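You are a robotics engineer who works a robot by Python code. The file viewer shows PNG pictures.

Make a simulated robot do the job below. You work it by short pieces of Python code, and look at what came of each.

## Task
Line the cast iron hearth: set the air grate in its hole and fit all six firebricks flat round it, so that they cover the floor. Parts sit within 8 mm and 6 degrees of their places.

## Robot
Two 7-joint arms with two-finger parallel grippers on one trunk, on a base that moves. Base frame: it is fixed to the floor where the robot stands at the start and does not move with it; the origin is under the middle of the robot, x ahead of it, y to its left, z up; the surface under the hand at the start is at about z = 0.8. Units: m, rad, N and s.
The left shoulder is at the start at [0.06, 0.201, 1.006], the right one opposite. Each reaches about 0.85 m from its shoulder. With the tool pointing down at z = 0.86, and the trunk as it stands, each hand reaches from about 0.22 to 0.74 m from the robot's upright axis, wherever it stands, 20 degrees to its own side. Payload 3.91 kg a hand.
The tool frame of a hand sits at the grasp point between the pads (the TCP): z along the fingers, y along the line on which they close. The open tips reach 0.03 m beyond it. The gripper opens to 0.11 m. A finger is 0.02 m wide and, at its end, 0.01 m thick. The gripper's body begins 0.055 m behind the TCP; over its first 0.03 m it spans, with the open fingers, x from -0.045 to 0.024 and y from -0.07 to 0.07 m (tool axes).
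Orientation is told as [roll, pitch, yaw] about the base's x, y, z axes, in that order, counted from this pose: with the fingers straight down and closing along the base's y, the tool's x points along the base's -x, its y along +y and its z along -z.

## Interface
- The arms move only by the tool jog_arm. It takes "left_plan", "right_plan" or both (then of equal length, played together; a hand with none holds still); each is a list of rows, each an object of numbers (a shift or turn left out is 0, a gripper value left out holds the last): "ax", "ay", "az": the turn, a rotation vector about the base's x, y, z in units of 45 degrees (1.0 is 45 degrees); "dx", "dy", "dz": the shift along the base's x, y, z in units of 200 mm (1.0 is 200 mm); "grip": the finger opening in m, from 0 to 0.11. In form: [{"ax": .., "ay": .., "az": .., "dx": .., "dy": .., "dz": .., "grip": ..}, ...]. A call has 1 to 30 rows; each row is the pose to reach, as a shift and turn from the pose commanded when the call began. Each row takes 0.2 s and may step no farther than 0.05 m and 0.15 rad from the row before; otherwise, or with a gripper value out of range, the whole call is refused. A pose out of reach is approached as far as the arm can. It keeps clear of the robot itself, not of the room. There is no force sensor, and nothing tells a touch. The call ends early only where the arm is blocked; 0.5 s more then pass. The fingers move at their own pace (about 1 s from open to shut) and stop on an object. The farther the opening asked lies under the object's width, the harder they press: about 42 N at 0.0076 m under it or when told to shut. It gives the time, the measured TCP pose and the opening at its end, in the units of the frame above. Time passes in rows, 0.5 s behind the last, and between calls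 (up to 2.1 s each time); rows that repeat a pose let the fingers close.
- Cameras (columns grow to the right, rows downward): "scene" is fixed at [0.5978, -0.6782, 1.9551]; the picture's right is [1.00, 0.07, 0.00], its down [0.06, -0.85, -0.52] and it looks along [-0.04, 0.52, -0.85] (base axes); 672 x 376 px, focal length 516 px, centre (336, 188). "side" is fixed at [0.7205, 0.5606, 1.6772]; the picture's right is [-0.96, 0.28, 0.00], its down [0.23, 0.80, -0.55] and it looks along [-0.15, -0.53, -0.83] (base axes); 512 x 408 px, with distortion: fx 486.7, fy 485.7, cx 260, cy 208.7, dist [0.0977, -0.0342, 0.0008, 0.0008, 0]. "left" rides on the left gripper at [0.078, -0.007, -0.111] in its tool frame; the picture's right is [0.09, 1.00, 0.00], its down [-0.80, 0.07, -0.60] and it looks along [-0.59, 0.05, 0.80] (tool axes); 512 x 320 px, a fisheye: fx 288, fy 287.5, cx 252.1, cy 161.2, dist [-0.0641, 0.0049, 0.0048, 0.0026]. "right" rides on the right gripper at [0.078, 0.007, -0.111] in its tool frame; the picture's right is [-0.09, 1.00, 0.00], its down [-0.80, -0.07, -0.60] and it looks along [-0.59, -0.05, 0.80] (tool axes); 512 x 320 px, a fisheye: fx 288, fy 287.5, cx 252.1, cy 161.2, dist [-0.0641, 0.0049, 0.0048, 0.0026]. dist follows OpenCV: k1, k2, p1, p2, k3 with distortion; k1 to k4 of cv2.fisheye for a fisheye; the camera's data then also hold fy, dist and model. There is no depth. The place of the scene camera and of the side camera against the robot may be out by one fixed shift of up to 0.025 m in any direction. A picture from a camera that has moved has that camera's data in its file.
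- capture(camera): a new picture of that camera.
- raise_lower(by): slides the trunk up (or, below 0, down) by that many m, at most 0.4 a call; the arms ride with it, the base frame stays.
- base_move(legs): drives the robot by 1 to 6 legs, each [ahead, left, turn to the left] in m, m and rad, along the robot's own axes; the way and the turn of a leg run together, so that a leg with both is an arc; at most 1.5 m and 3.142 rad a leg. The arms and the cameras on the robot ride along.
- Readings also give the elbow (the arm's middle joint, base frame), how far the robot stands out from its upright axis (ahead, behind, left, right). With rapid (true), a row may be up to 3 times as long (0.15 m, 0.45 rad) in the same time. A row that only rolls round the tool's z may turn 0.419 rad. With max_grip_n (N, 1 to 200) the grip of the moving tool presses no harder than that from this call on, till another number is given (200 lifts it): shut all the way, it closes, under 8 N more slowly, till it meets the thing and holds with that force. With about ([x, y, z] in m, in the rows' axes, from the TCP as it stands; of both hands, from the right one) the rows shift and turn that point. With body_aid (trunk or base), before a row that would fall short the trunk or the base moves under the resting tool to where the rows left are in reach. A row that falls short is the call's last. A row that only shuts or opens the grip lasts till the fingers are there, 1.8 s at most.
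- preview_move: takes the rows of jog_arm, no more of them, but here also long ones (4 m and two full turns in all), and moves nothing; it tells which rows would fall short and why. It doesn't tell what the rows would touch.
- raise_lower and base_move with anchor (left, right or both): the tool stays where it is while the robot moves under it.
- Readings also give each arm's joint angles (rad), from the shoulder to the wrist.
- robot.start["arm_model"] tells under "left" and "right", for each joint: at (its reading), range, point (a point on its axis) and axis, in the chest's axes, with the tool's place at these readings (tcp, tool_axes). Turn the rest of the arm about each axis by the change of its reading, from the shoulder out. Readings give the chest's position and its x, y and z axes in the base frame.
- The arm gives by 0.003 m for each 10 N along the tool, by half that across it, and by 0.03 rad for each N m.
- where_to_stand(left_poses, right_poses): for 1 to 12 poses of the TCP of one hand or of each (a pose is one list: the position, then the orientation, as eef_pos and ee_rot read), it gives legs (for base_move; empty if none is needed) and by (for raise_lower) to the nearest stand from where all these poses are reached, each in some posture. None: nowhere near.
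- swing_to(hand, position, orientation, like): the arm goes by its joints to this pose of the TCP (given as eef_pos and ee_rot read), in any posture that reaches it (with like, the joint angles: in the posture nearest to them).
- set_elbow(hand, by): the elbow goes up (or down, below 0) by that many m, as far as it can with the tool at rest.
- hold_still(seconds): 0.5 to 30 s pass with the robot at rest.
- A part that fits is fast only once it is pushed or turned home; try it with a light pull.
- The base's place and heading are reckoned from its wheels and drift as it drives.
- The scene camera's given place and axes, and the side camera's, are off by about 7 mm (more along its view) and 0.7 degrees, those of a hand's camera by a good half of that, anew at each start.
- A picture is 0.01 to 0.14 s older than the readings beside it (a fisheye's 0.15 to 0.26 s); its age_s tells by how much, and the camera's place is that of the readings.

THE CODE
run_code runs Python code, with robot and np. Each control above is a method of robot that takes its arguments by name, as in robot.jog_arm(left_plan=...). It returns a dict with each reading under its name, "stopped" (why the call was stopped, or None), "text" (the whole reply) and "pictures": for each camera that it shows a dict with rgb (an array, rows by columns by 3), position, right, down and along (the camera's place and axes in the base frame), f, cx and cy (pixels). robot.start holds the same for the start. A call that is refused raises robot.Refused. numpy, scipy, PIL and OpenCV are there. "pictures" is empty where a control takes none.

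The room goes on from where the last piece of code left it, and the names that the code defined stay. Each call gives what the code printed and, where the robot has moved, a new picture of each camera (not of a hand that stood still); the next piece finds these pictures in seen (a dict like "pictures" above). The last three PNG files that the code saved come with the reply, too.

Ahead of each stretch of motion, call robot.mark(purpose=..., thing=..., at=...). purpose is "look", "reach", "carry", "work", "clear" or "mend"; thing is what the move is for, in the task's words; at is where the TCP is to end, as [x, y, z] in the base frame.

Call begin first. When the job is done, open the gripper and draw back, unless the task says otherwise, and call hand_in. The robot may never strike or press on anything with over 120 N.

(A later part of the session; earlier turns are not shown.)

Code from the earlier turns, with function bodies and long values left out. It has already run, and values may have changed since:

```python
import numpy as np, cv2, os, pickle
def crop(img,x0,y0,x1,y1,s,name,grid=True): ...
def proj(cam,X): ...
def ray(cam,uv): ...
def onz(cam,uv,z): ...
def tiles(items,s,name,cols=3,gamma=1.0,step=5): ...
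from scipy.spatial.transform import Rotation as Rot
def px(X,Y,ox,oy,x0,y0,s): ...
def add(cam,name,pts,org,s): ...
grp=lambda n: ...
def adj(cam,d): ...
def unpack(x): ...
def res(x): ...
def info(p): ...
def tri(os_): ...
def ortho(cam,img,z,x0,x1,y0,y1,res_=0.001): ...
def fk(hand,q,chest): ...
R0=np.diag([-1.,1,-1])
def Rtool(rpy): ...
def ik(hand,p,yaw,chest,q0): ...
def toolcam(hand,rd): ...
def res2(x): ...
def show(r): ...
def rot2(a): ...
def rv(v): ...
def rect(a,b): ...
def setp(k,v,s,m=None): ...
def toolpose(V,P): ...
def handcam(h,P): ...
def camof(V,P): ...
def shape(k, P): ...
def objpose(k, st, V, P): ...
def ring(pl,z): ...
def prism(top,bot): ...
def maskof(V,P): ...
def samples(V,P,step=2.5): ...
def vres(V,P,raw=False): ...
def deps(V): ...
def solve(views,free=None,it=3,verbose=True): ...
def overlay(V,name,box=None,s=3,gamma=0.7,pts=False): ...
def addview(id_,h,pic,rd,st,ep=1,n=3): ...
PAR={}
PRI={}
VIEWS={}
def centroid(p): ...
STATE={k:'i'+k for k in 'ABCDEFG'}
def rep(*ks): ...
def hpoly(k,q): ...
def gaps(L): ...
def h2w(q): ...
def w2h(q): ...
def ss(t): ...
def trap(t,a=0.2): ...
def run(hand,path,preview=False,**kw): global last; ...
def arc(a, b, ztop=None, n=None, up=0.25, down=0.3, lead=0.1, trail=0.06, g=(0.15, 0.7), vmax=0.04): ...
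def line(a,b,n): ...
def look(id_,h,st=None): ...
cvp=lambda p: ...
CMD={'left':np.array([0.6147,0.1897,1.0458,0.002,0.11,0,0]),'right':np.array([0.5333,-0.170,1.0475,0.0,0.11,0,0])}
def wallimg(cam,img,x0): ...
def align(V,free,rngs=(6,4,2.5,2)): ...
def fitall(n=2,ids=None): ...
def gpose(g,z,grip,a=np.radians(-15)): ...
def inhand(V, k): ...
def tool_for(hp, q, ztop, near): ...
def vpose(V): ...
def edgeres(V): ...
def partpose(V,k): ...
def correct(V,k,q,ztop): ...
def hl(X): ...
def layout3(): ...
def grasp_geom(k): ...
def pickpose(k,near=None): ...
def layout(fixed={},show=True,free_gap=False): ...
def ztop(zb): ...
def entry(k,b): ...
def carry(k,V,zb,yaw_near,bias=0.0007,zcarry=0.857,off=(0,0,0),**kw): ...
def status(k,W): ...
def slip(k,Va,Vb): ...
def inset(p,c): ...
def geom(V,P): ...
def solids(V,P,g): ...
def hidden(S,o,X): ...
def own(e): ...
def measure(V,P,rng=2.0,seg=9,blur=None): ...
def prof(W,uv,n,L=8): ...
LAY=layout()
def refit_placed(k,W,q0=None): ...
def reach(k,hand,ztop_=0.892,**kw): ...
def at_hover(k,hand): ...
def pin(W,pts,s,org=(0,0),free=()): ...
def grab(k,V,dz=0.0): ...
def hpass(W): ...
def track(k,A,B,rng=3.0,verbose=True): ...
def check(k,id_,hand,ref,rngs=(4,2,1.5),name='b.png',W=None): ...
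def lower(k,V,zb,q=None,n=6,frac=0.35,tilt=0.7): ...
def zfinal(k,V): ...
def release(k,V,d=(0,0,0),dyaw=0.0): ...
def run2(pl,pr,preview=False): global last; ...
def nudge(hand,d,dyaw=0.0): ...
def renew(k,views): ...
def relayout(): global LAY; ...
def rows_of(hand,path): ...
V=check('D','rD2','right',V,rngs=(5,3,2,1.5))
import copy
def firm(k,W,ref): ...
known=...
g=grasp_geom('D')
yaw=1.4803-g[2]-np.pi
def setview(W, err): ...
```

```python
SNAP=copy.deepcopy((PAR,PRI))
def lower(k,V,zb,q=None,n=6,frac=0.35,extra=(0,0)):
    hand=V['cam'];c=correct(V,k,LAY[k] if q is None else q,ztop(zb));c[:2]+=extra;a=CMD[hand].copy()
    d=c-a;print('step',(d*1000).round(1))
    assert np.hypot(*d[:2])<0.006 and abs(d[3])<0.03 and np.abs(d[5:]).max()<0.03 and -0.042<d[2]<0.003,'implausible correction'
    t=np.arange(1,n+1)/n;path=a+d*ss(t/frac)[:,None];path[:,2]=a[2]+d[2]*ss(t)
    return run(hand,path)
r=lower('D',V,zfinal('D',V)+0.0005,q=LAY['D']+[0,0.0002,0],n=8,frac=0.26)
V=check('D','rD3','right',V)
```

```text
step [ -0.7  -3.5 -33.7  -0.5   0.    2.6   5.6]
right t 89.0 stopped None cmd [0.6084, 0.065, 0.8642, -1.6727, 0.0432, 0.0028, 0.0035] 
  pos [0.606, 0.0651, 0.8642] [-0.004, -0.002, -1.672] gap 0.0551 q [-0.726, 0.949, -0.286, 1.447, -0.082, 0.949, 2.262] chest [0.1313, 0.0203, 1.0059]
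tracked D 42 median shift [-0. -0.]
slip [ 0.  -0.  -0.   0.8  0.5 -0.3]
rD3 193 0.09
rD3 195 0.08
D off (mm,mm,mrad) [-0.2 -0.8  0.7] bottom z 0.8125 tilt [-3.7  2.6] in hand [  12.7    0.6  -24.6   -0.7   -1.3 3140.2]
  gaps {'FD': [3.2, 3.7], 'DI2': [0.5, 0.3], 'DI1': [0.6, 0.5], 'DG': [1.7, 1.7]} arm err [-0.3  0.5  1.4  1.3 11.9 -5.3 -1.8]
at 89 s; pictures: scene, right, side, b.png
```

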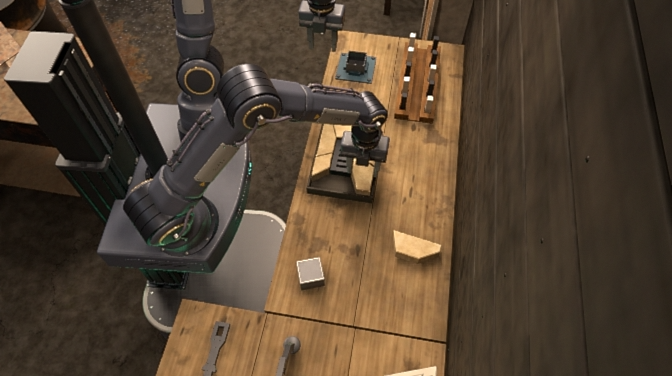

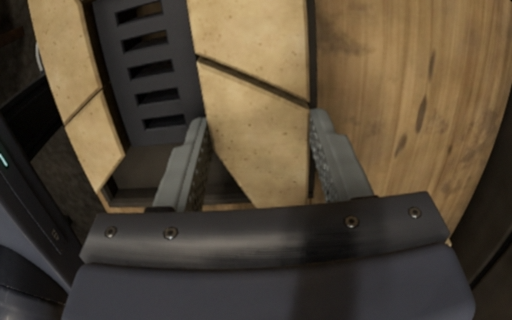

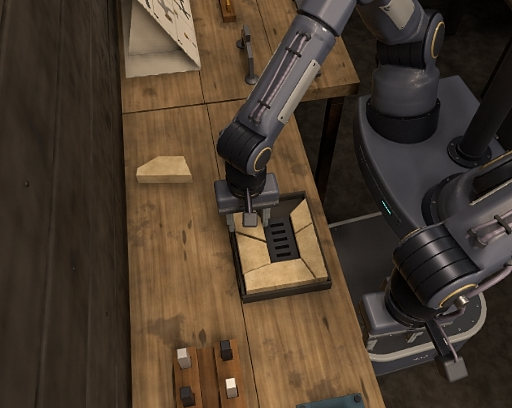

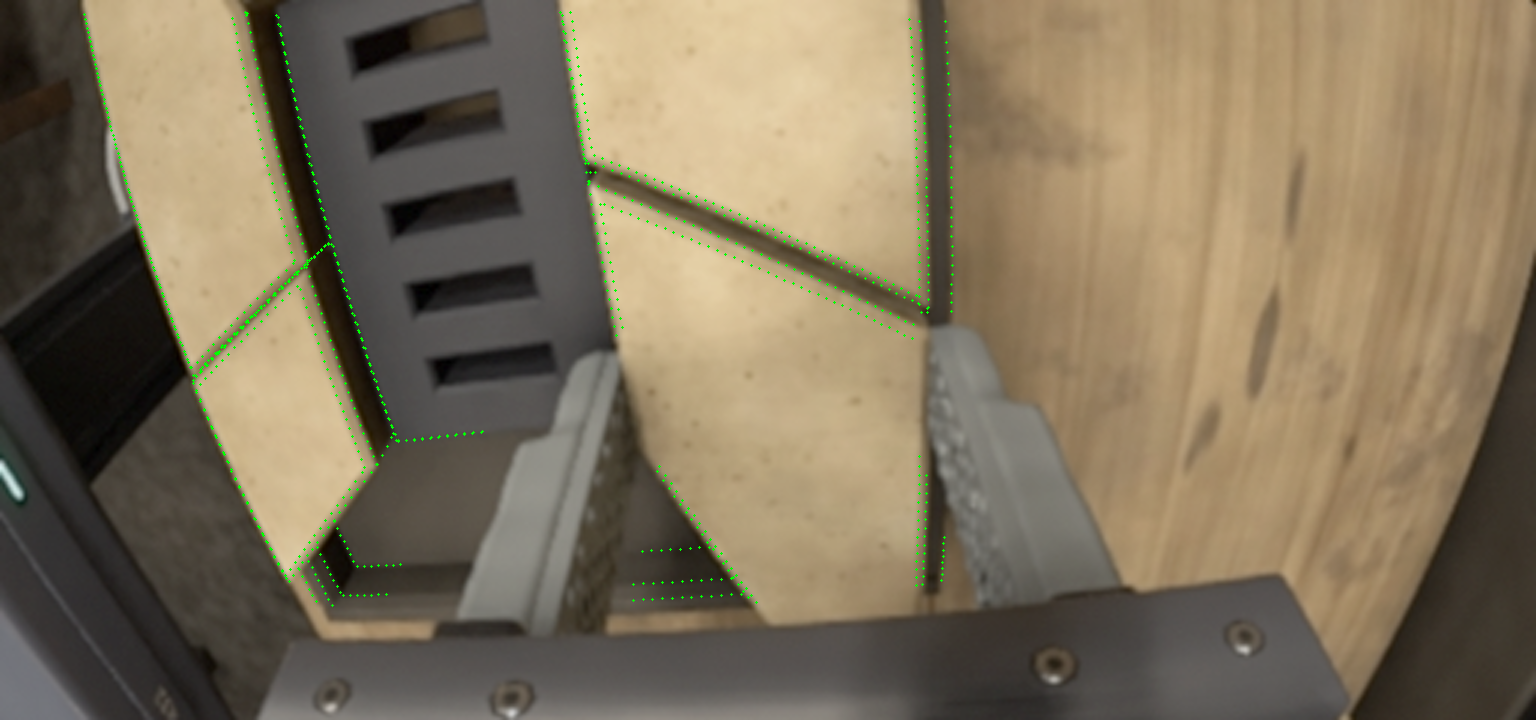

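```python
V=release('D',V,d=(0.0005,0.0026,-0.0012))
```

```text
right t 90.0 stopped None cmd [0.6091, 0.0675, 0.863, -1.6727, 0.0652, 0.0028, 0.0035] 
  pos [0.6083, 0.0655, 0.8642] [-0.007, 0.005, -1.673] gap 0.0649 q [-0.723, 0.956, -0.283, 1.438, -0.077, 0.951, 2.26] chest [0.1311, 0.0203, 1.006]
rDr 183 0.12
tracked D 43 median shift [-0.9 -0.9]
rDr 143 0.14
D off (mm,mm,mrad) [-0.2  2.   1.9] bottom z 0.8111 tilt [ 0.5 -2.4] in hand [ 607.6   55.4 1470.     1.9    0.5   -2.4]
  gaps {'FD': [1.0, 1.3], 'DI2': [0.5, 0.3], 'DI1': [3.4, 3.3], 'DG': [1.6, 1.6]} arm err [-0.3  0.1  1.1  2.6 -0.3  0.6  0.5]
tips z 0.8342
at 90 s; pictures: scene, right, side, b.png
```

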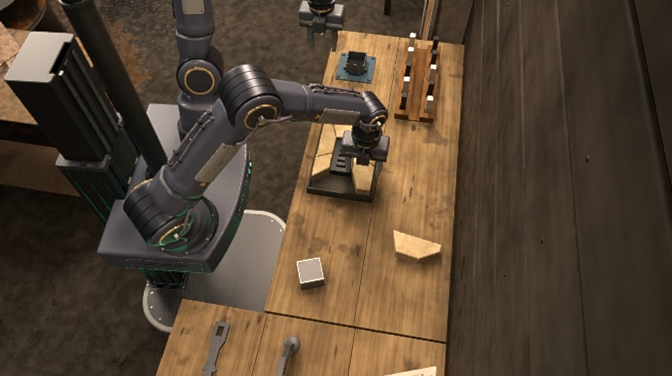

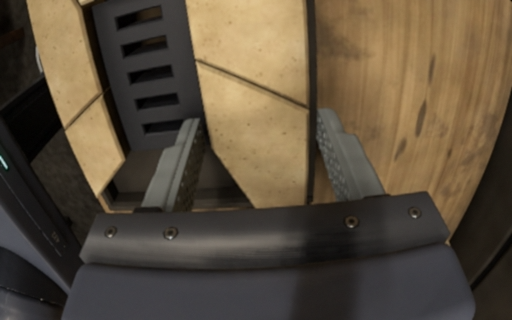

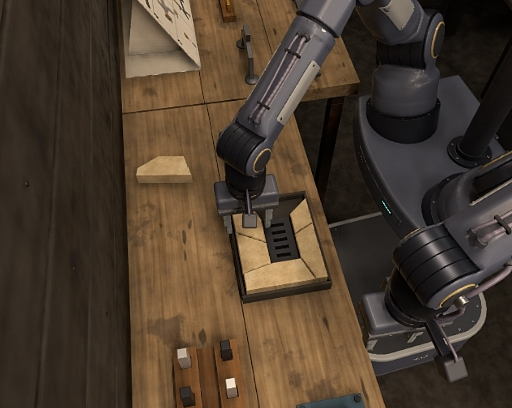

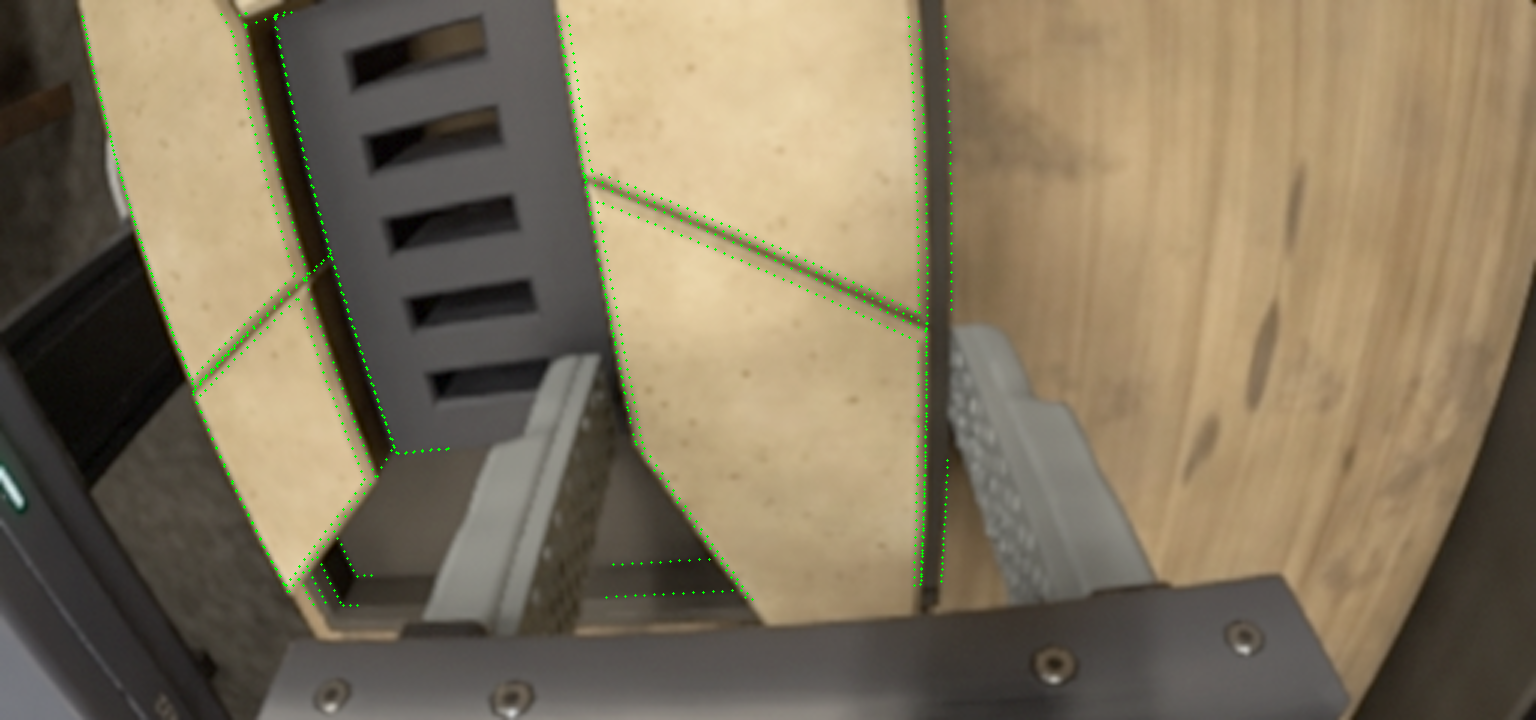

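```python
DEPTH=0.0062
path=reach('E','right',up=0.26,lead=0.18,down=0.3,trail=0.05,g=(0.3,0.8))
r=run('right',path)
V=at_hover('E','right')
overlay(V,'a.png',box=(190,0,330,210),s=6)
```

```text
16 rows
[[ 0.609  0.068  0.867 -1.673  0.065]
 [ 0.609  0.068  0.877 -1.673  0.065]
 [ 0.609  0.067  0.886 -1.672  0.065]
 [ 0.613  0.062  0.892 -1.633  0.065]]
right t 93.5 stopped None cmd [0.738, -0.1346, 0.8733, -0.2682, 0.0684, 0.0, 0.0] 
  pos [0.7379, -0.1363, 0.8729] [0.001, 0.006, -0.268] gap 0.0681 q [-0.129, 0.944, -0.014, 1.103, -0.365, 1.166, 0.546] chest [0.1304, 0.0196, 1.0049]
rE0 69 0.14
arm err [-0.6 -1.1  1.1  0.8 -0.3  2.5  6.1]
at 94 s; pictures: scene, right, side, b.png, a.png
```

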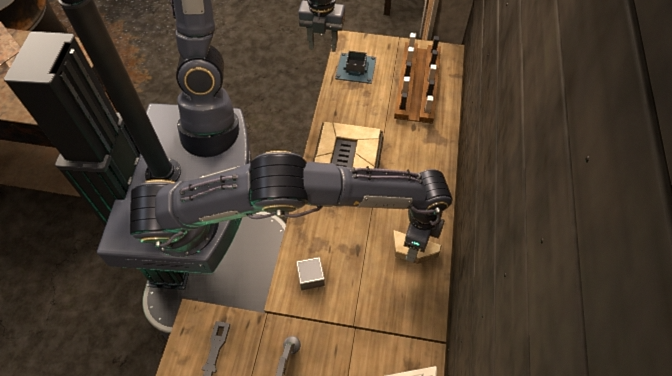

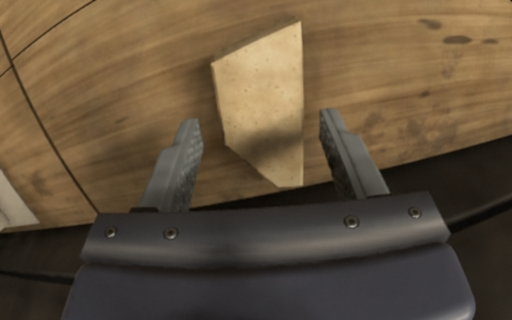

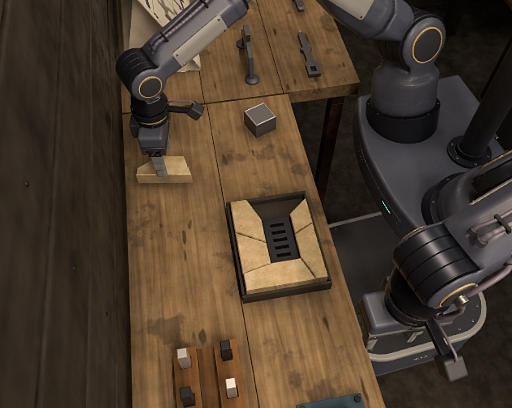

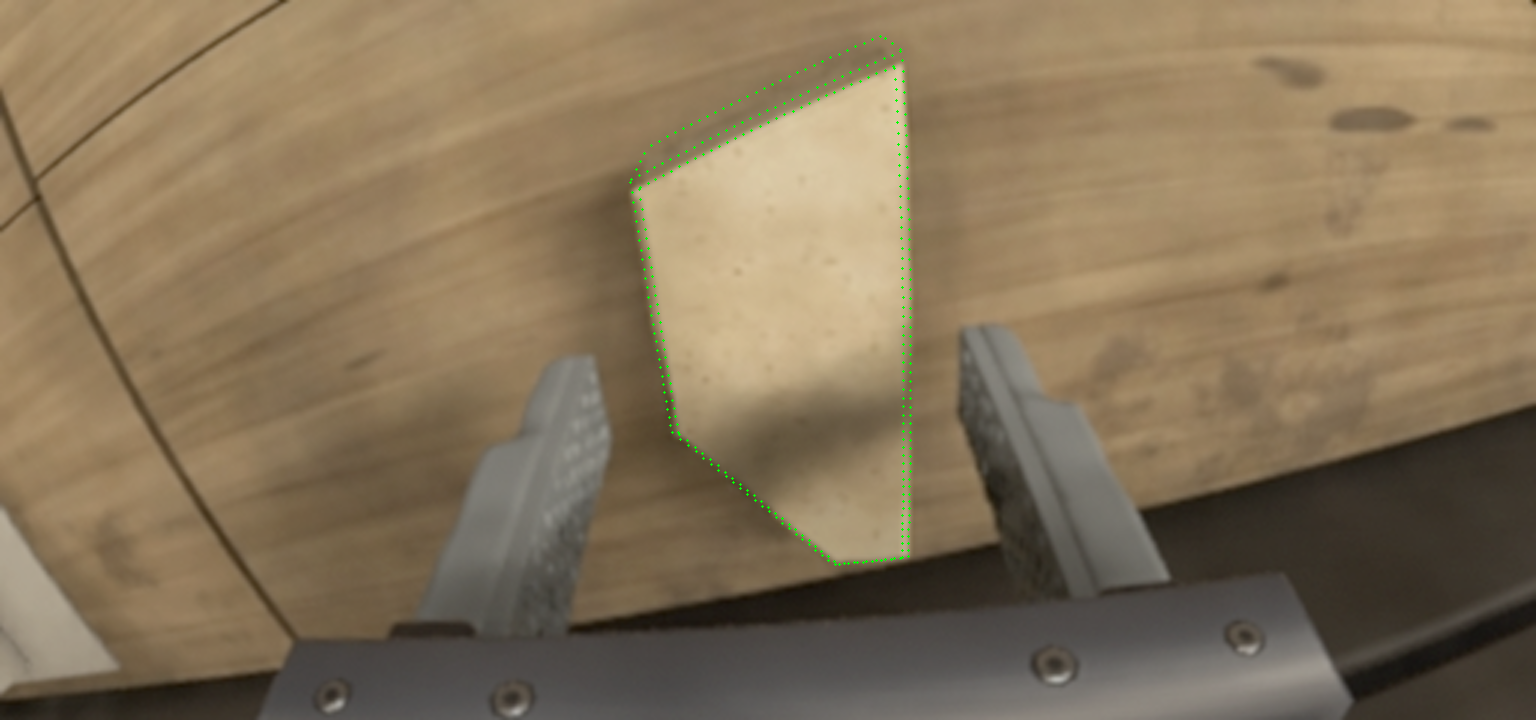

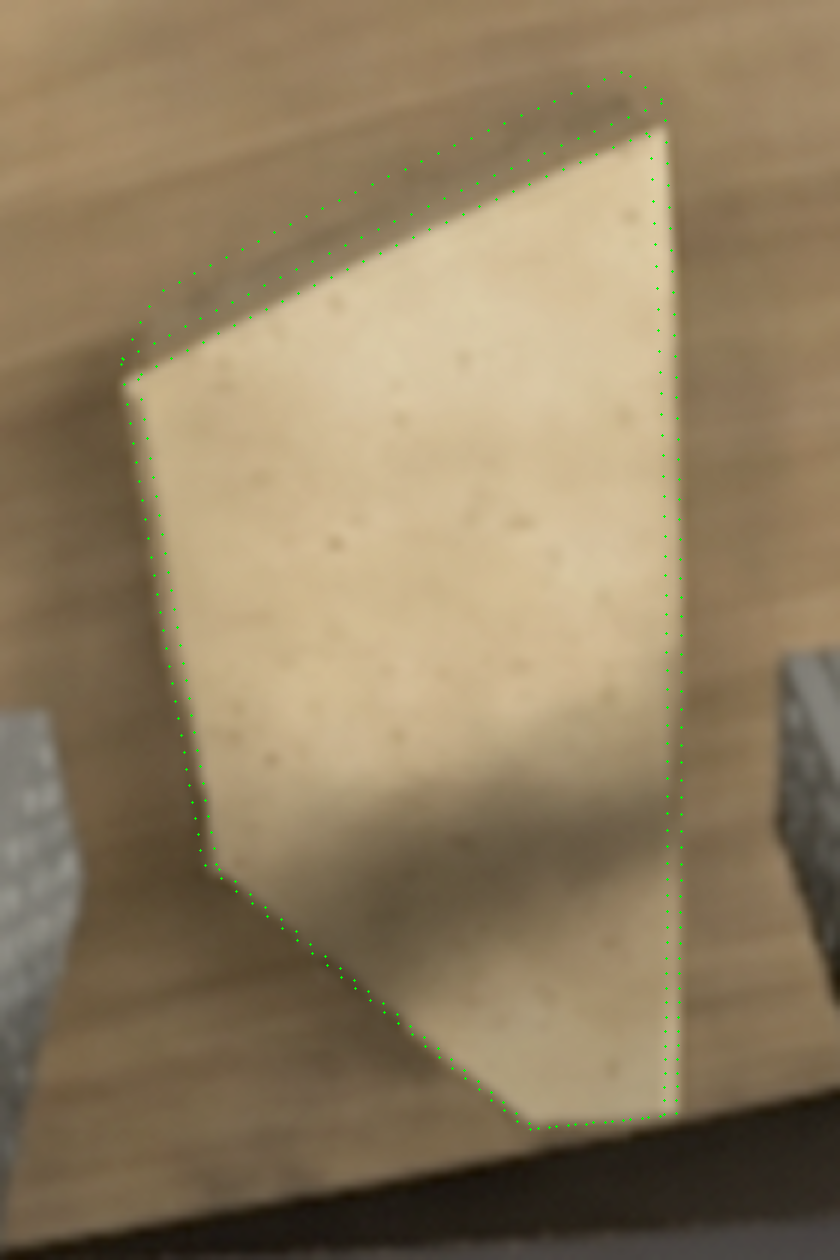

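```python
SNAP=copy.deepcopy((PAR,PRI))
s=PAR['s_E'].reshape(-1,2);s[0,0]-=0.0017;s[1,0]-=0.0017;PRI['s_E'][0][:]=PAR['s_E']
V['pts']=[('Et',0,px(666,124,0,0,190,0,6)),('Et',1,px(123,381,0,0,190,0,6))]
addview('side4','side',robot.capture(camera='side')['pictures']['side'],None,{k:STATE[k] for k in 'ABCDFG'})
for W in VIEWS.values():
    if 'E' in W['st']: measure(W,PAR,rng=1.3)
solve([W for W in VIEWS.values()],it=2,verbose=False)
fitall(2);rep('s_E','iE',*[STATE[k] for k in 'ABCDFG']);relayout();print('arm err',((vpose(V)-V['cmd'])*1000).round(1))
overlay(V,'a.png',box=(190,0,330,210),s=6);overlay(VIEWS['rF1'],'b.png',box=(370,0,512,190),s=6)
```

```text
Traceback (most recent call last):
  File "code72", line 8, in <module>
    solve([W for W in VIEWS.values()],it=2,verbose=False)
    ~~~~~^^^^^^^^^^^^^^^^^^^^^^^^^^^^^^^^^^^^^^^^^^^^^^^^
KeyError: 'ob'
at 94 s; pictures: none, as the robot has not moved
```

```python
measure(VIEWS['side4'],PAR,rng=1.5)
solve([W for W in VIEWS.values()],it=2,verbose=False)
fitall(2);rep('s_E','iE',*[STATE[k] for k in 'ABCDFG']);relayout();print('arm err',((vpose(V)-V['cmd'])*1000).round(1))
overlay(V,'a.png',box=(190,0,330,210),s=6);overlay(VIEWS['rF1'],'b.png',box=(370,0,512,190),s=6)
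```

```text
scene0:164/0.20 side0:187/0.13 l0:236/0.09 l1:194/0.10 r0:85/0.09 r1:188/0.12 lG0:154/0.11 scene1:69/0.16 side1:107/0.08 lG1:153/0.08 lG2:143/0.09 lG3:241/0.11 lG4:291/0.11 lG5:289/0.10 lB0:193/0.09 lB1:167/0.10 lB2:254/0.10 lB3:239/0.09 lB4:218/0.08 lBr:245/0.10 lA0:77/0.13 lA1:70/0.08 lA2:159/0.10 lA3:187/0.10 lAr:213/0.10 rF0:136/0.07 lC0:114/0.09 side2:117/0.13 lC1:90/0.09 lC2:171/0.13 lC3:194/0.13 lCr:197/0.13 rF0b:135/0.07 rF1:117/0.07 rF2:176/0.08 rF3:174/0.11 rF4:191/0.16 rF5:167/0.17 rFr:195/0.12 rD0:82/0.09 side3:91/0.11 rD1:76/0.08 rD2:133/0.05 rD3:198/0.06 rDr:156/0.08 rE0:68/0.13 side4:53/0.21
s_E [ 58.  -22.9  36.3  29.4 -19.   29.1 -60.9  -5.1 -60.3 -23.5] +- [1.  1.4 1.  1.2 1.  0.9 0.9 1.2 1.  1.2]
iE [ 738.9 -131.9 2868.4] +- [ 0.9  0.9 16.4]
pAn [  508.4   155.8 -1659.1     1.7     2.9     0. ] +- [0.3 0.7 3.6 0.3 2.8 2.7]
pBn [ 583.4  187.3 3042.9    1.7    3.5    2. ] +- [0.7 0.3 5.2 0.3 3.  3. ]
pC [  501.4    77.2 -1669.4     1.5    10.7    15.2] +- [0.2 0.2 2.2 0.2 4.5 4.7]
pD [ 607.6   55.4 1469.9    2.     0.4   -3.3] +- [0.2 0.4 2.5 0.4 5.4 6.5]
pF [ 617.1  130.  1477.     1.8   -1.8   -2.3] +- [0.2 0.2 1.8 0.3 4.2 4.9]
pGn [555.4 112.2 -97.1   0.5   1.2   2.8] +- [0.2 0.3 3.  0.2 2.9 2.9]
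gap 1.72 {'AI0': [1.3, 1.2], 'AI3': [1.0, 0.9], 'AG': [1.1, 1.1], 'AB': [1.0, 0.8], 'AC': [0.7, 0.5], 'BI3': [-0.2, -0.1], 'BI2': [0.9, 1.1], 'BG': [2.2, 2.5], 'BF': [0.6, -0.0], 'FI2': [0.2, 0.1], 'FG': [1.7, 1.5], 'FD': [0.9, 1.2], 'DI2': [0.3, 0.3], 'DI1': [3.4, 3.4], 'DG': [1.6, 1.6], 'DE': [2.4, 2.2], 'EI1': [0.8, 0.5], 'EI0': [0.9, 1.3], 'EG': [1.0, 1.0], 'EC': [1.6, 2.1], 'CI0': [0.6, 0.3], 'CG': [2.0, 1.9]}
arm err [-0.7 -1.2  1.1  1.  -0.3  2.5  5.9]
at 94 s; pictures: a.png, b.png
```

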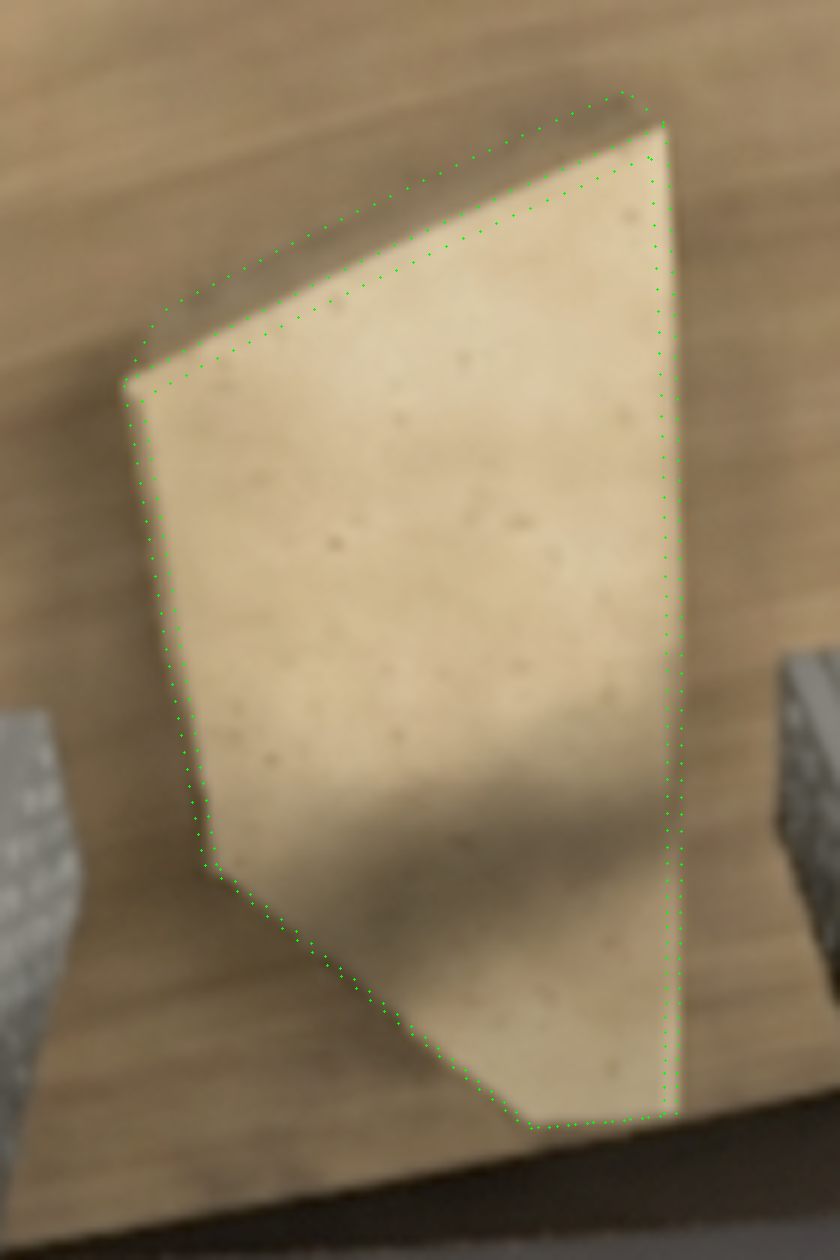

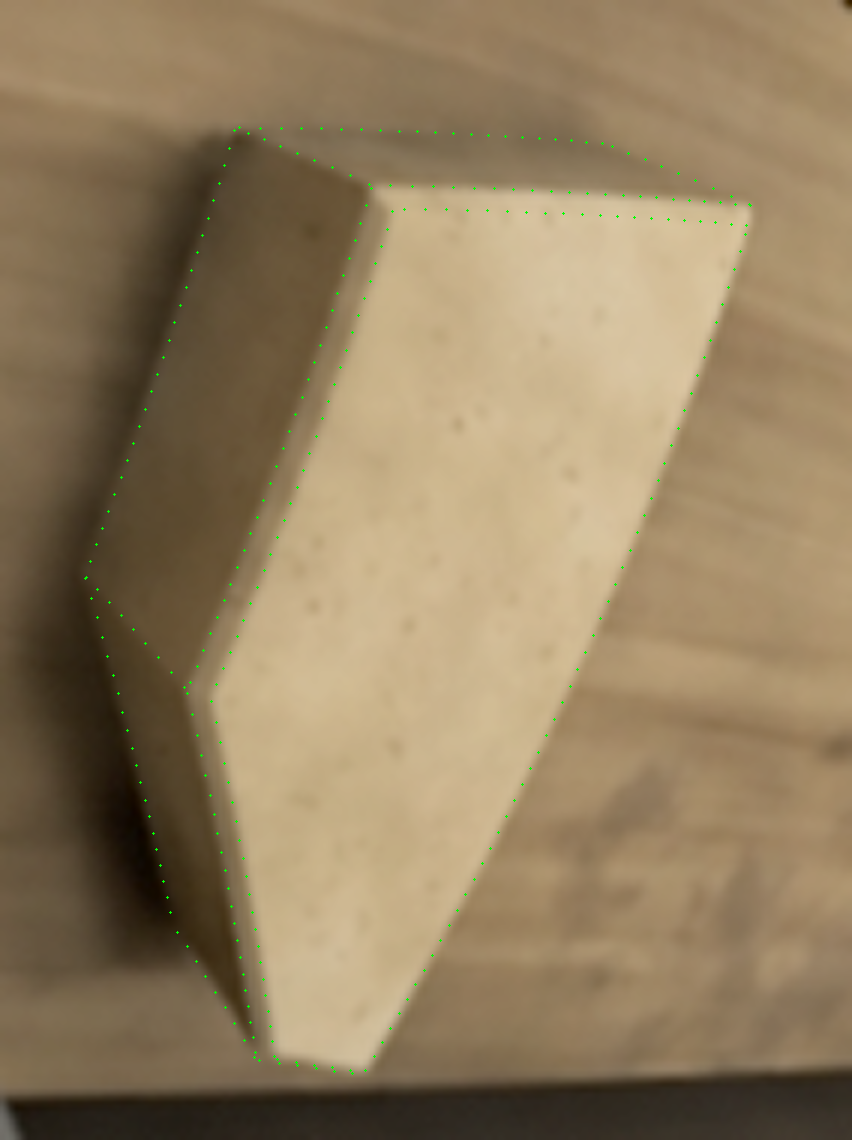

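```python
SNAP=copy.deepcopy((PAR,PRI))
V=grab('E',V)
path=arc
```

```text
correction [  0.9   1.  -23.1  -0.7   0.   -1.3  -3. ]
right t 95.3 stopped None cmd [0.7388, -0.1336, 0.8502, -0.2689, 0.0404, -0.0013, -0.003] 
  pos [0.7373, -0.1355, 0.8502] [0.001, -0.003, -0.269] gap 0.0523 q [-0.122, 0.97, -0.023, 1.129, -0.37, 1.107, 0.559] chest [0.1304, 0.0195, 1.0049]
rE1 41 0.08
arm err [-2.1 -1.7  1.6 -1.2 11.9  1.8 -0.2] depth 0.0057 width model 0.0524 moved [ 0.6 -1.   0. ]
at 95 s; pictures: scene, right, side, b.png
```

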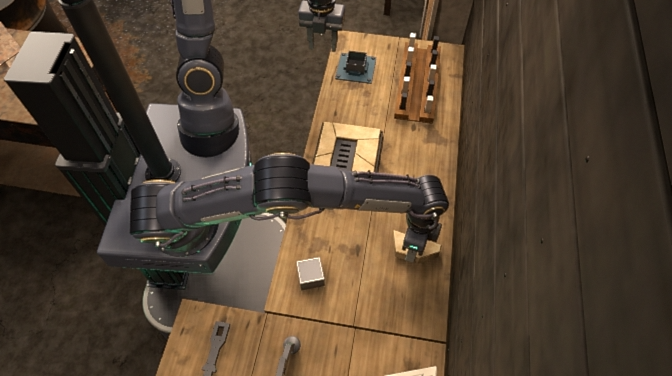

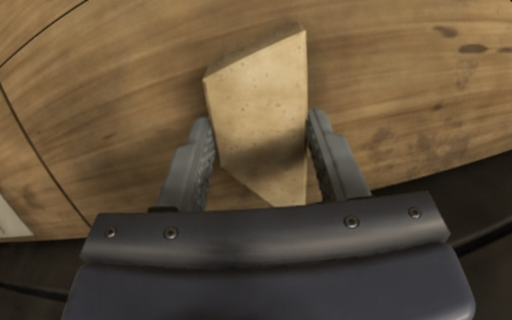

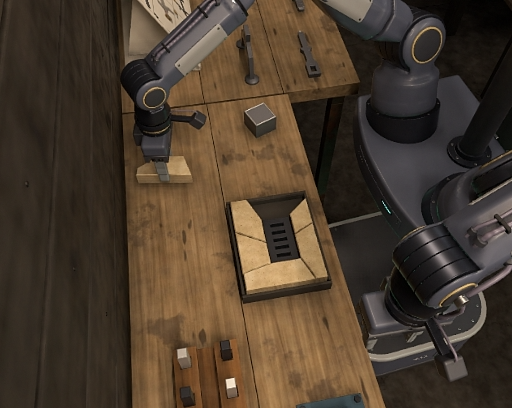

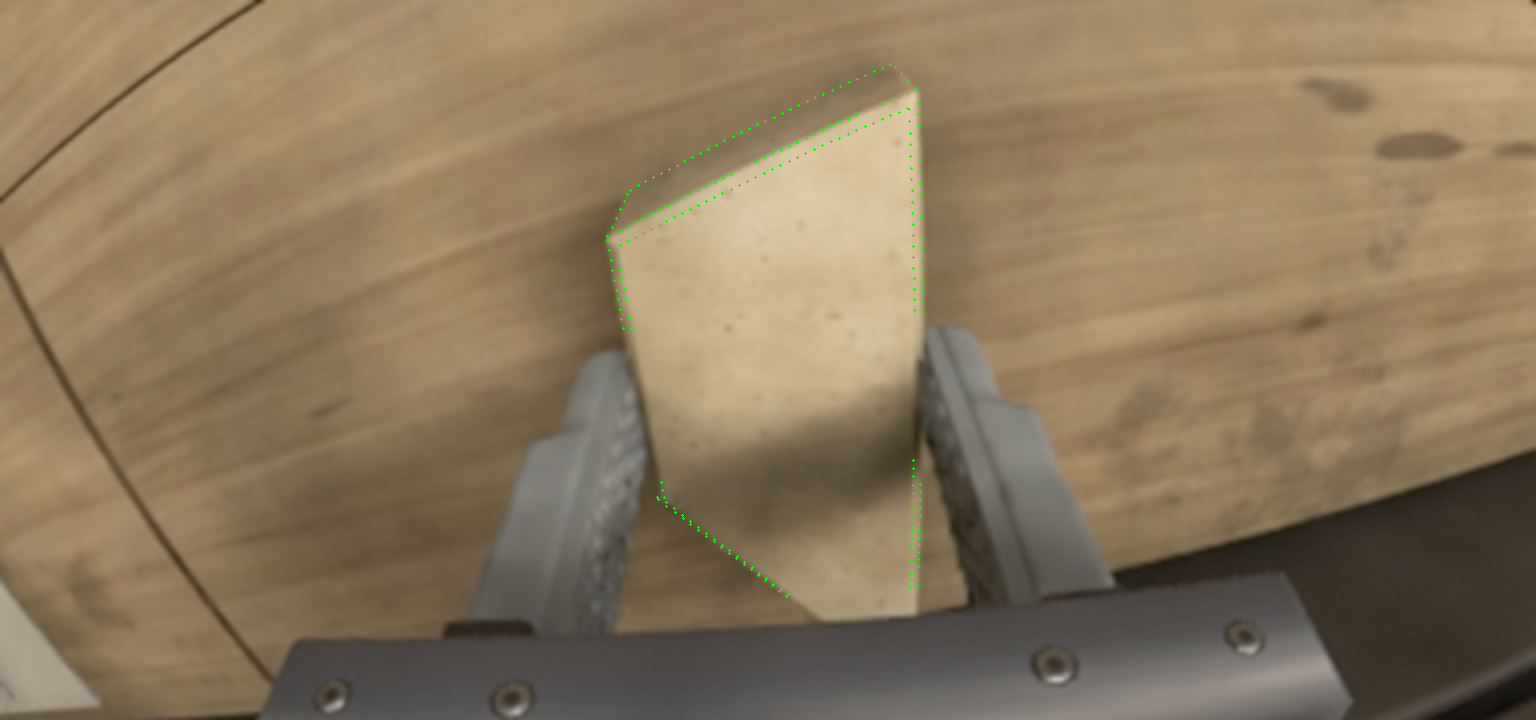

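```python
track('E',VIEWS['rE0'],V);align(V,['v_rE1','jE'],(1.5,1.5))
path=carry('E',V,0.8465,np.radians(175),bias=0.0002,zcarry=0.865,off=(0.001,0.0,0),lead=0.035,trail=0.04,up=0.14,down=0.16);print(path[[0,1,2,3,4,-5,-4,-3,-2,-1],:4].round(3))
run('right',path,preview=True)
```

```text
tracked E 33 median shift [-0. -0.]
rE1 40 0.09
in hand [ 0.0019  0.003  -0.0243 -0.0022  0.0017  3.138 ]
30 rows
[[ 0.739 -0.134  0.86  -0.269]
 [ 0.738 -0.133  0.882 -0.256]
 [ 0.736 -0.131  0.905 -0.214]
 [ 0.731 -0.127  0.918 -0.142]
 [ 0.725 -0.122  0.918 -0.042]
 [ 0.549  0.031  0.917  2.927]
 [ 0.545  0.034  0.912  2.994]
 [ 0.543  0.036  0.906  3.032]
 [ 0.542  0.036  0.902  3.041]
 [ 0.542  0.036  0.899  3.041]]
every row is in reach
at 95 s; pictures: scene, side
```

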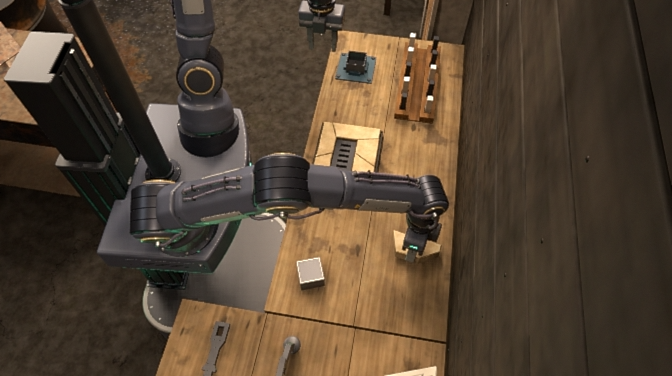

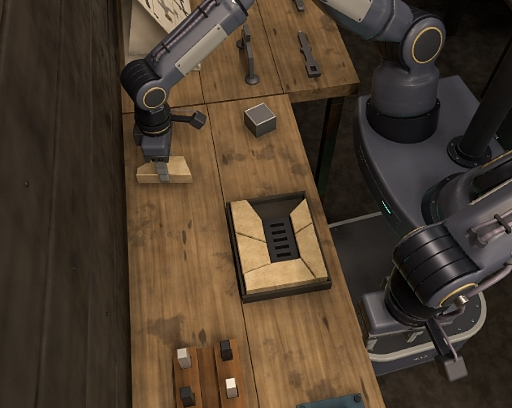

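```python
r=run('right',path)
V=check('E','rE2','right',V,rngs=(5,3,2,1.5))
```

```text
right t 101.8 stopped None cmd [0.5422, 0.0364, 0.8995, 3.0413, 0.0404, -0.002, 0.0019] 
  pos [0.5406, 0.0336, 0.8995] [0.005, -0.002, 3.042] gap 0.0523 q [-0.115, 0.833, 0.689, 1.721, -0.846, 1.168, -1.834] chest [0.1302, 0.0198, 1.005]
tracked E 21 median shift [ 0.1 -0. ]
slip [ 0.   0.   0.   1.5 -2.1  0.2]
rE2 163 0.14
rE2 162 0.13
E off (mm,mm,mrad) [ 1.9 -1.4  1.9] bottom z 0.8472 tilt [0.8 0.9] in hand [   1.9    3.   -24.3   -3.2    0.3 3138.3]
  gaps {'DE': [1.2, 1.0], 'EI1': [-0.7, -0.8], 'EI0': [2.8, 3.2], 'EG': [2.4, 2.4], 'EC': [3.8, 4.5]} arm err [ 0.9 -1.4  0.6  1.7 11.9 -0.4 -0.3]
at 102 s; pictures: scene, right, side, b.png
```

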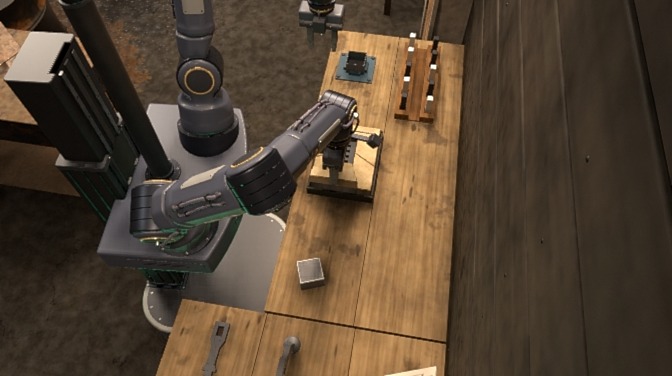

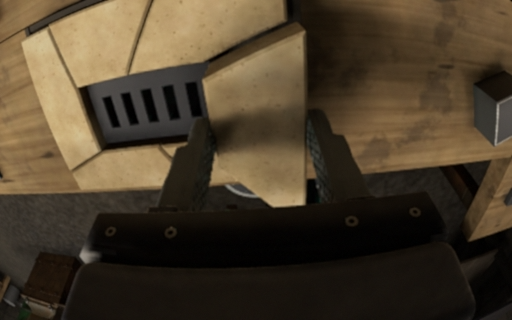

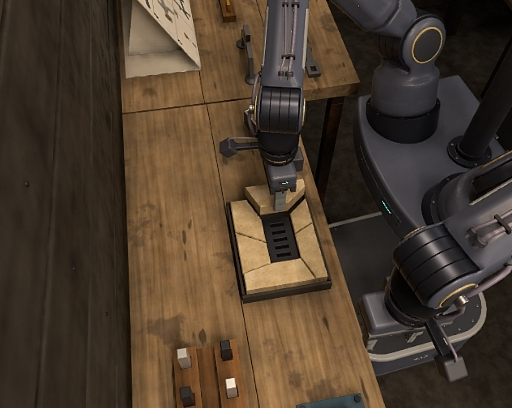

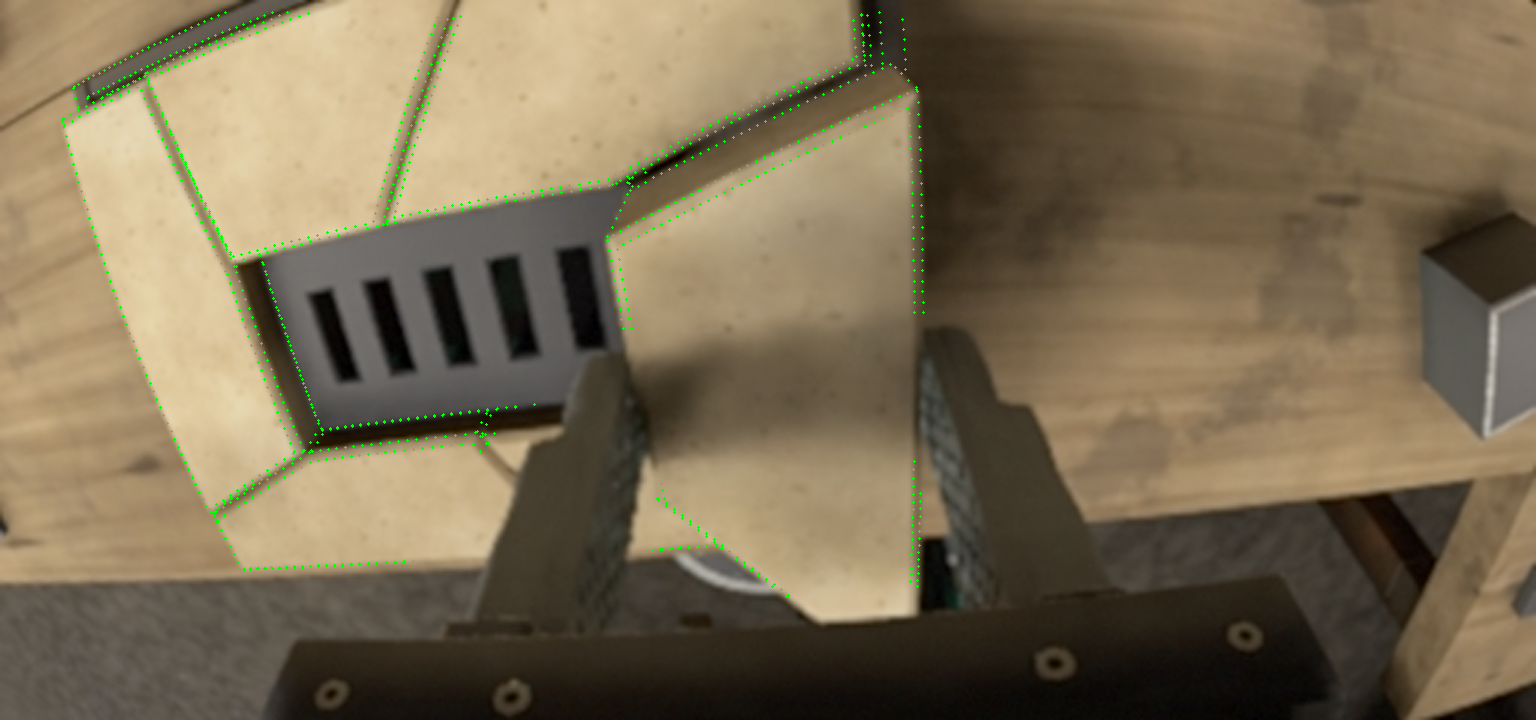

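```python
SNAP=copy.deepcopy((PAR,PRI))
track('D',VIEWS['rDr'],V);track('F',VIEWS['rDr'],V)
firm('E',V,VIEWS['rE1']);fitall(2);relayout();status('E',V)
r=lower('E',V,0.8265,q=LAY['E']+[0.0002,0.0,0],n=5,frac=0.45)
V=check('E','rE3','right',V)
```

```text
tracked D 23 median shift [-0.5  0.3]
tracked F 15 median shift [-0.6  0.5]
scene0:163/0.20 side0:184/0.13 l0:238/0.09 l1:194/0.10 r0:84/0.09 r1:185/0.13 lG0:154/0.11 scene1:68/0.22 side1:107/0.09 lG1:153/0.08 lG2:142/0.09 lG3:241/0.12 lG4:288/0.11 lG5:288/0.10 lB0:192/0.09 lB1:167/0.10 lB2:254/0.10 lB3:239/0.09 lB4:218/0.07 lBr:244/0.09 lA0:76/0.12 lA1:69/0.08 lA2:160/0.10 lA3:184/0.10 lAr:213/0.11 rF0:136/0.06 lC0:114/0.09 side2:118/0.13 lC1:91/0.10 lC2:173/0.13 lC3:195/0.13 lCr:197/0.13 rF0b:135/0.07 rF1:116/0.07 rF2:176/0.09 rF3:176/0.12 rF4:179/0.15 rF5:167/0.15 rFr:204/0.13 rD0:82/0.10 side3:92/0.10 rD1:77/0.08 rD2:130/0.05 rD3:200/0.05 rDr:161/0.08 rE0:64/0.12 side4:54/0.18 rE1:39/0.07 rE2:164/0.12
gap 1.74 {'AI0': [1.3, 1.3], 'AI3': [0.9, 0.8], 'AG': [1.0, 1.1], 'AB': [0.9, 0.5], 'AC': [0.8, 0.6], 'BI3': [-0.3, 0.0], 'BI2': [1.0, 1.3], 'BG': [2.1, 2.4], 'BF': [0.3, 0.0], 'FI2': [0.2, 0.1], 'FG': [1.7, 1.5], 'FD': [1.0, 1.4], 'DI2': [0.3, 0.3], 'DI1': [3.5, 3.5], 'DG': [1.6, 1.6], 'DE': [2.4, 2.3], 'EI1': [0.8, 0.5], 'EI0': [0.9, 1.3], 'EG': [1.0, 1.0], 'EC': [1.6, 2.1], 'CI0': [0.6, 0.4], 'CG': [2.0, 1.9]}
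E off (mm,mm,mrad) [ 2.  -1.7  2.8] bottom z 0.8473 tilt [ 0.3 -0.7] in hand [   1.9    3.   -24.2   -1.2    1.4 3138.2]
  gaps {'DE': [1.2, 1.0], 'EI1': [-1.1, -1.0], 'EI0': [2.9, 3.4], 'EG': [2.6, 2.8], 'EC': [4.2, 4.8]} arm err [ 0.9 -1.8  0.7  1.3 11.9  1.2 -1.1]
step [ -1.6   1.9 -20.8  -2.8   0.   -0.3   0.7]
right t 103.0 stopped None cmd [0.5406, 0.0383, 0.8787, 3.0385, 0.0404, -0.0023, 0.0026] 
  pos [0.5378, 0.0374, 0.8794] [0.005, -0.002, 3.042] gap 0.0523 q [-0.122, 0.866, 0.663, 1.742, -0.878, 1.122, -1.806] chest [0.1303, 0.0198, 1.005]
tracked E 45 median shift [-0. -0.]
slip [-0.   0.   0.  -2.1 -0.5 -0.1]
rE3 145 0.11
rE3 144 0.1
E off (mm,mm,mrad) [-0.2  0.3  4. ] bottom z 0.8272 tilt [0.3 0.5] in hand [   1.8    3.   -24.1   -3.2    1.9 3138.3]
  gaps {'DE': [2.5, 2.2], 'EI1': [0.9, 1.0], 'EI0': [0.8, 1.2], 'EG': [0.6, 0.8], 'EC': [1.3, 2.0]} arm err [ 0.6 -1.5  1.3  5.2 11.9 -0.4  0.1]
at 103 s; pictures: scene, right, side, b.png
```

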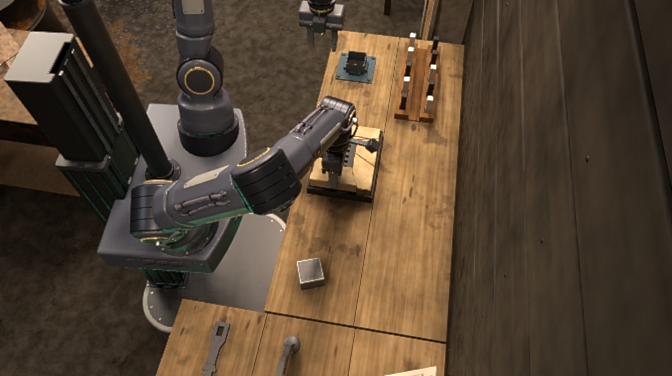

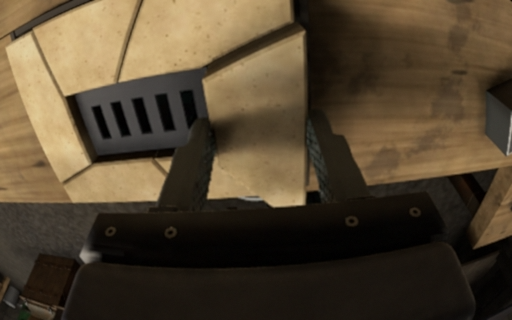

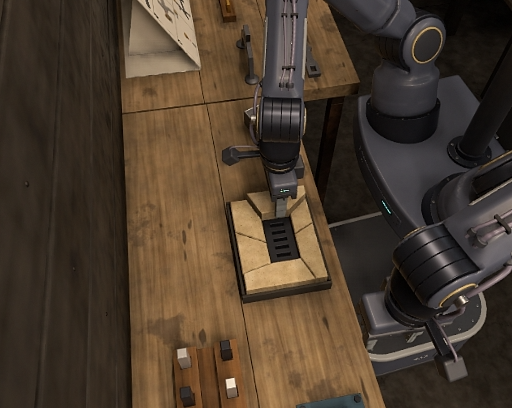

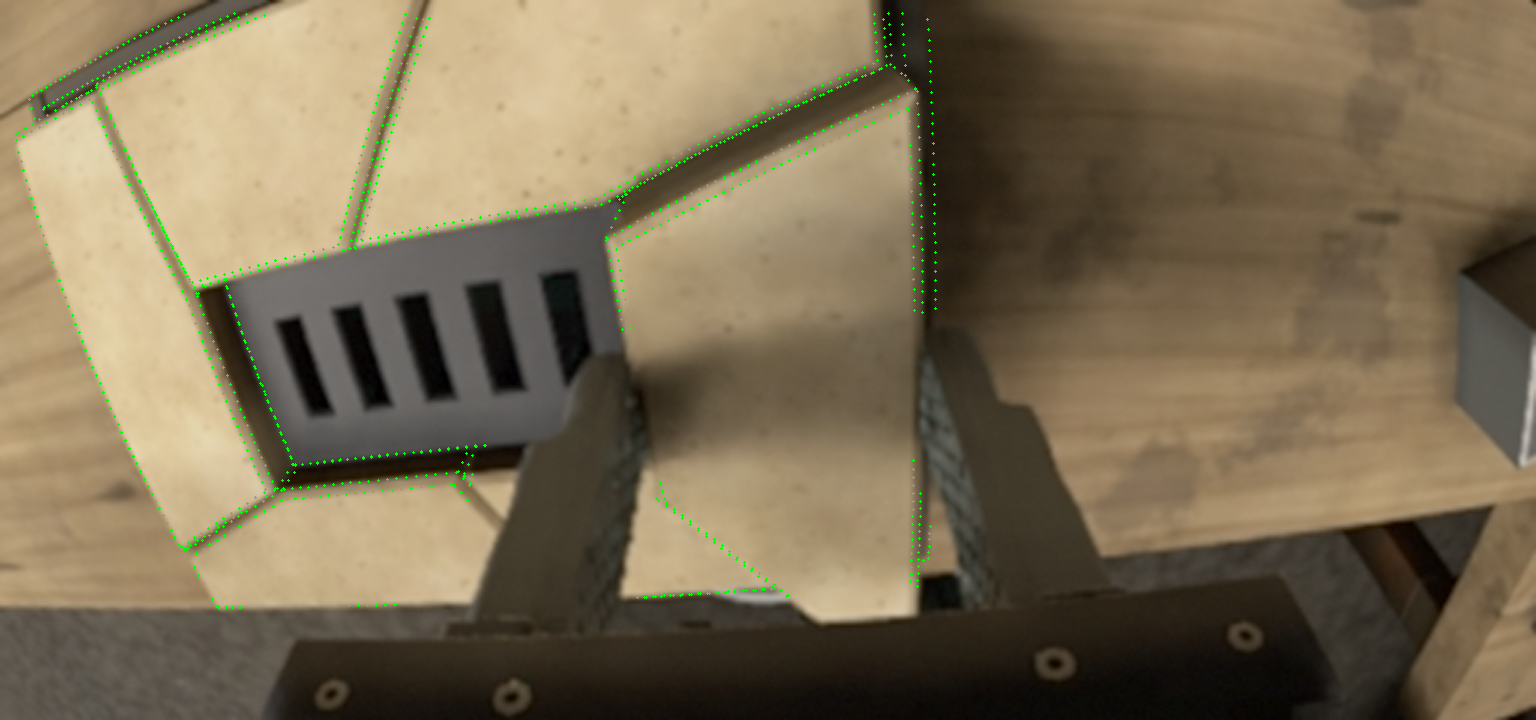

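```python
r=lower('E',V,zfinal('E',V)+0.0003,q=LAY['E']+[0.0002,0.0002,0.003],n=4,frac=0.6)
V=check('E','rE4','right',V)
```

```text
step [  0.3  -0.1 -16.   -1.    0.   -0.3  -0.5]
right t 104.1 stopped None cmd [0.5409, 0.0382, 0.8627, 3.0375, 0.0404, -0.0026, 0.0021] 
  pos [0.5395, 0.0357, 0.8638] [0.003, -0.002, 3.042] gap 0.0523 q [-0.12, 0.892, 0.641, 1.752, -0.904, 1.087, -1.794] chest [0.1302, 0.0199, 1.005]
tracked E 46 median shift [-0. -0.]
slip [ 0.  -0.  -0.   2.9  1.2  0. ]
rE4 145 0.1
rE4 144 0.09
E off (mm,mm,mrad) [0.5 0.2 3. ] bottom z 0.8125 tilt [ 0.5 -2.4] in hand [   1.8    3.   -24.1   -0.7    3.7 3138.4]
  gaps {'DE': [1.9, 1.7], 'EI1': [0.8, 0.8], 'EI0': [1.4, 1.8], 'EG': [0.7, 0.9], 'EC': [1.8, 2.4]} arm err [ 0.8 -1.6  2.6  5.2 11.9  2.7 -0.8]
at 104 s; pictures: scene, right, side, b.png
```

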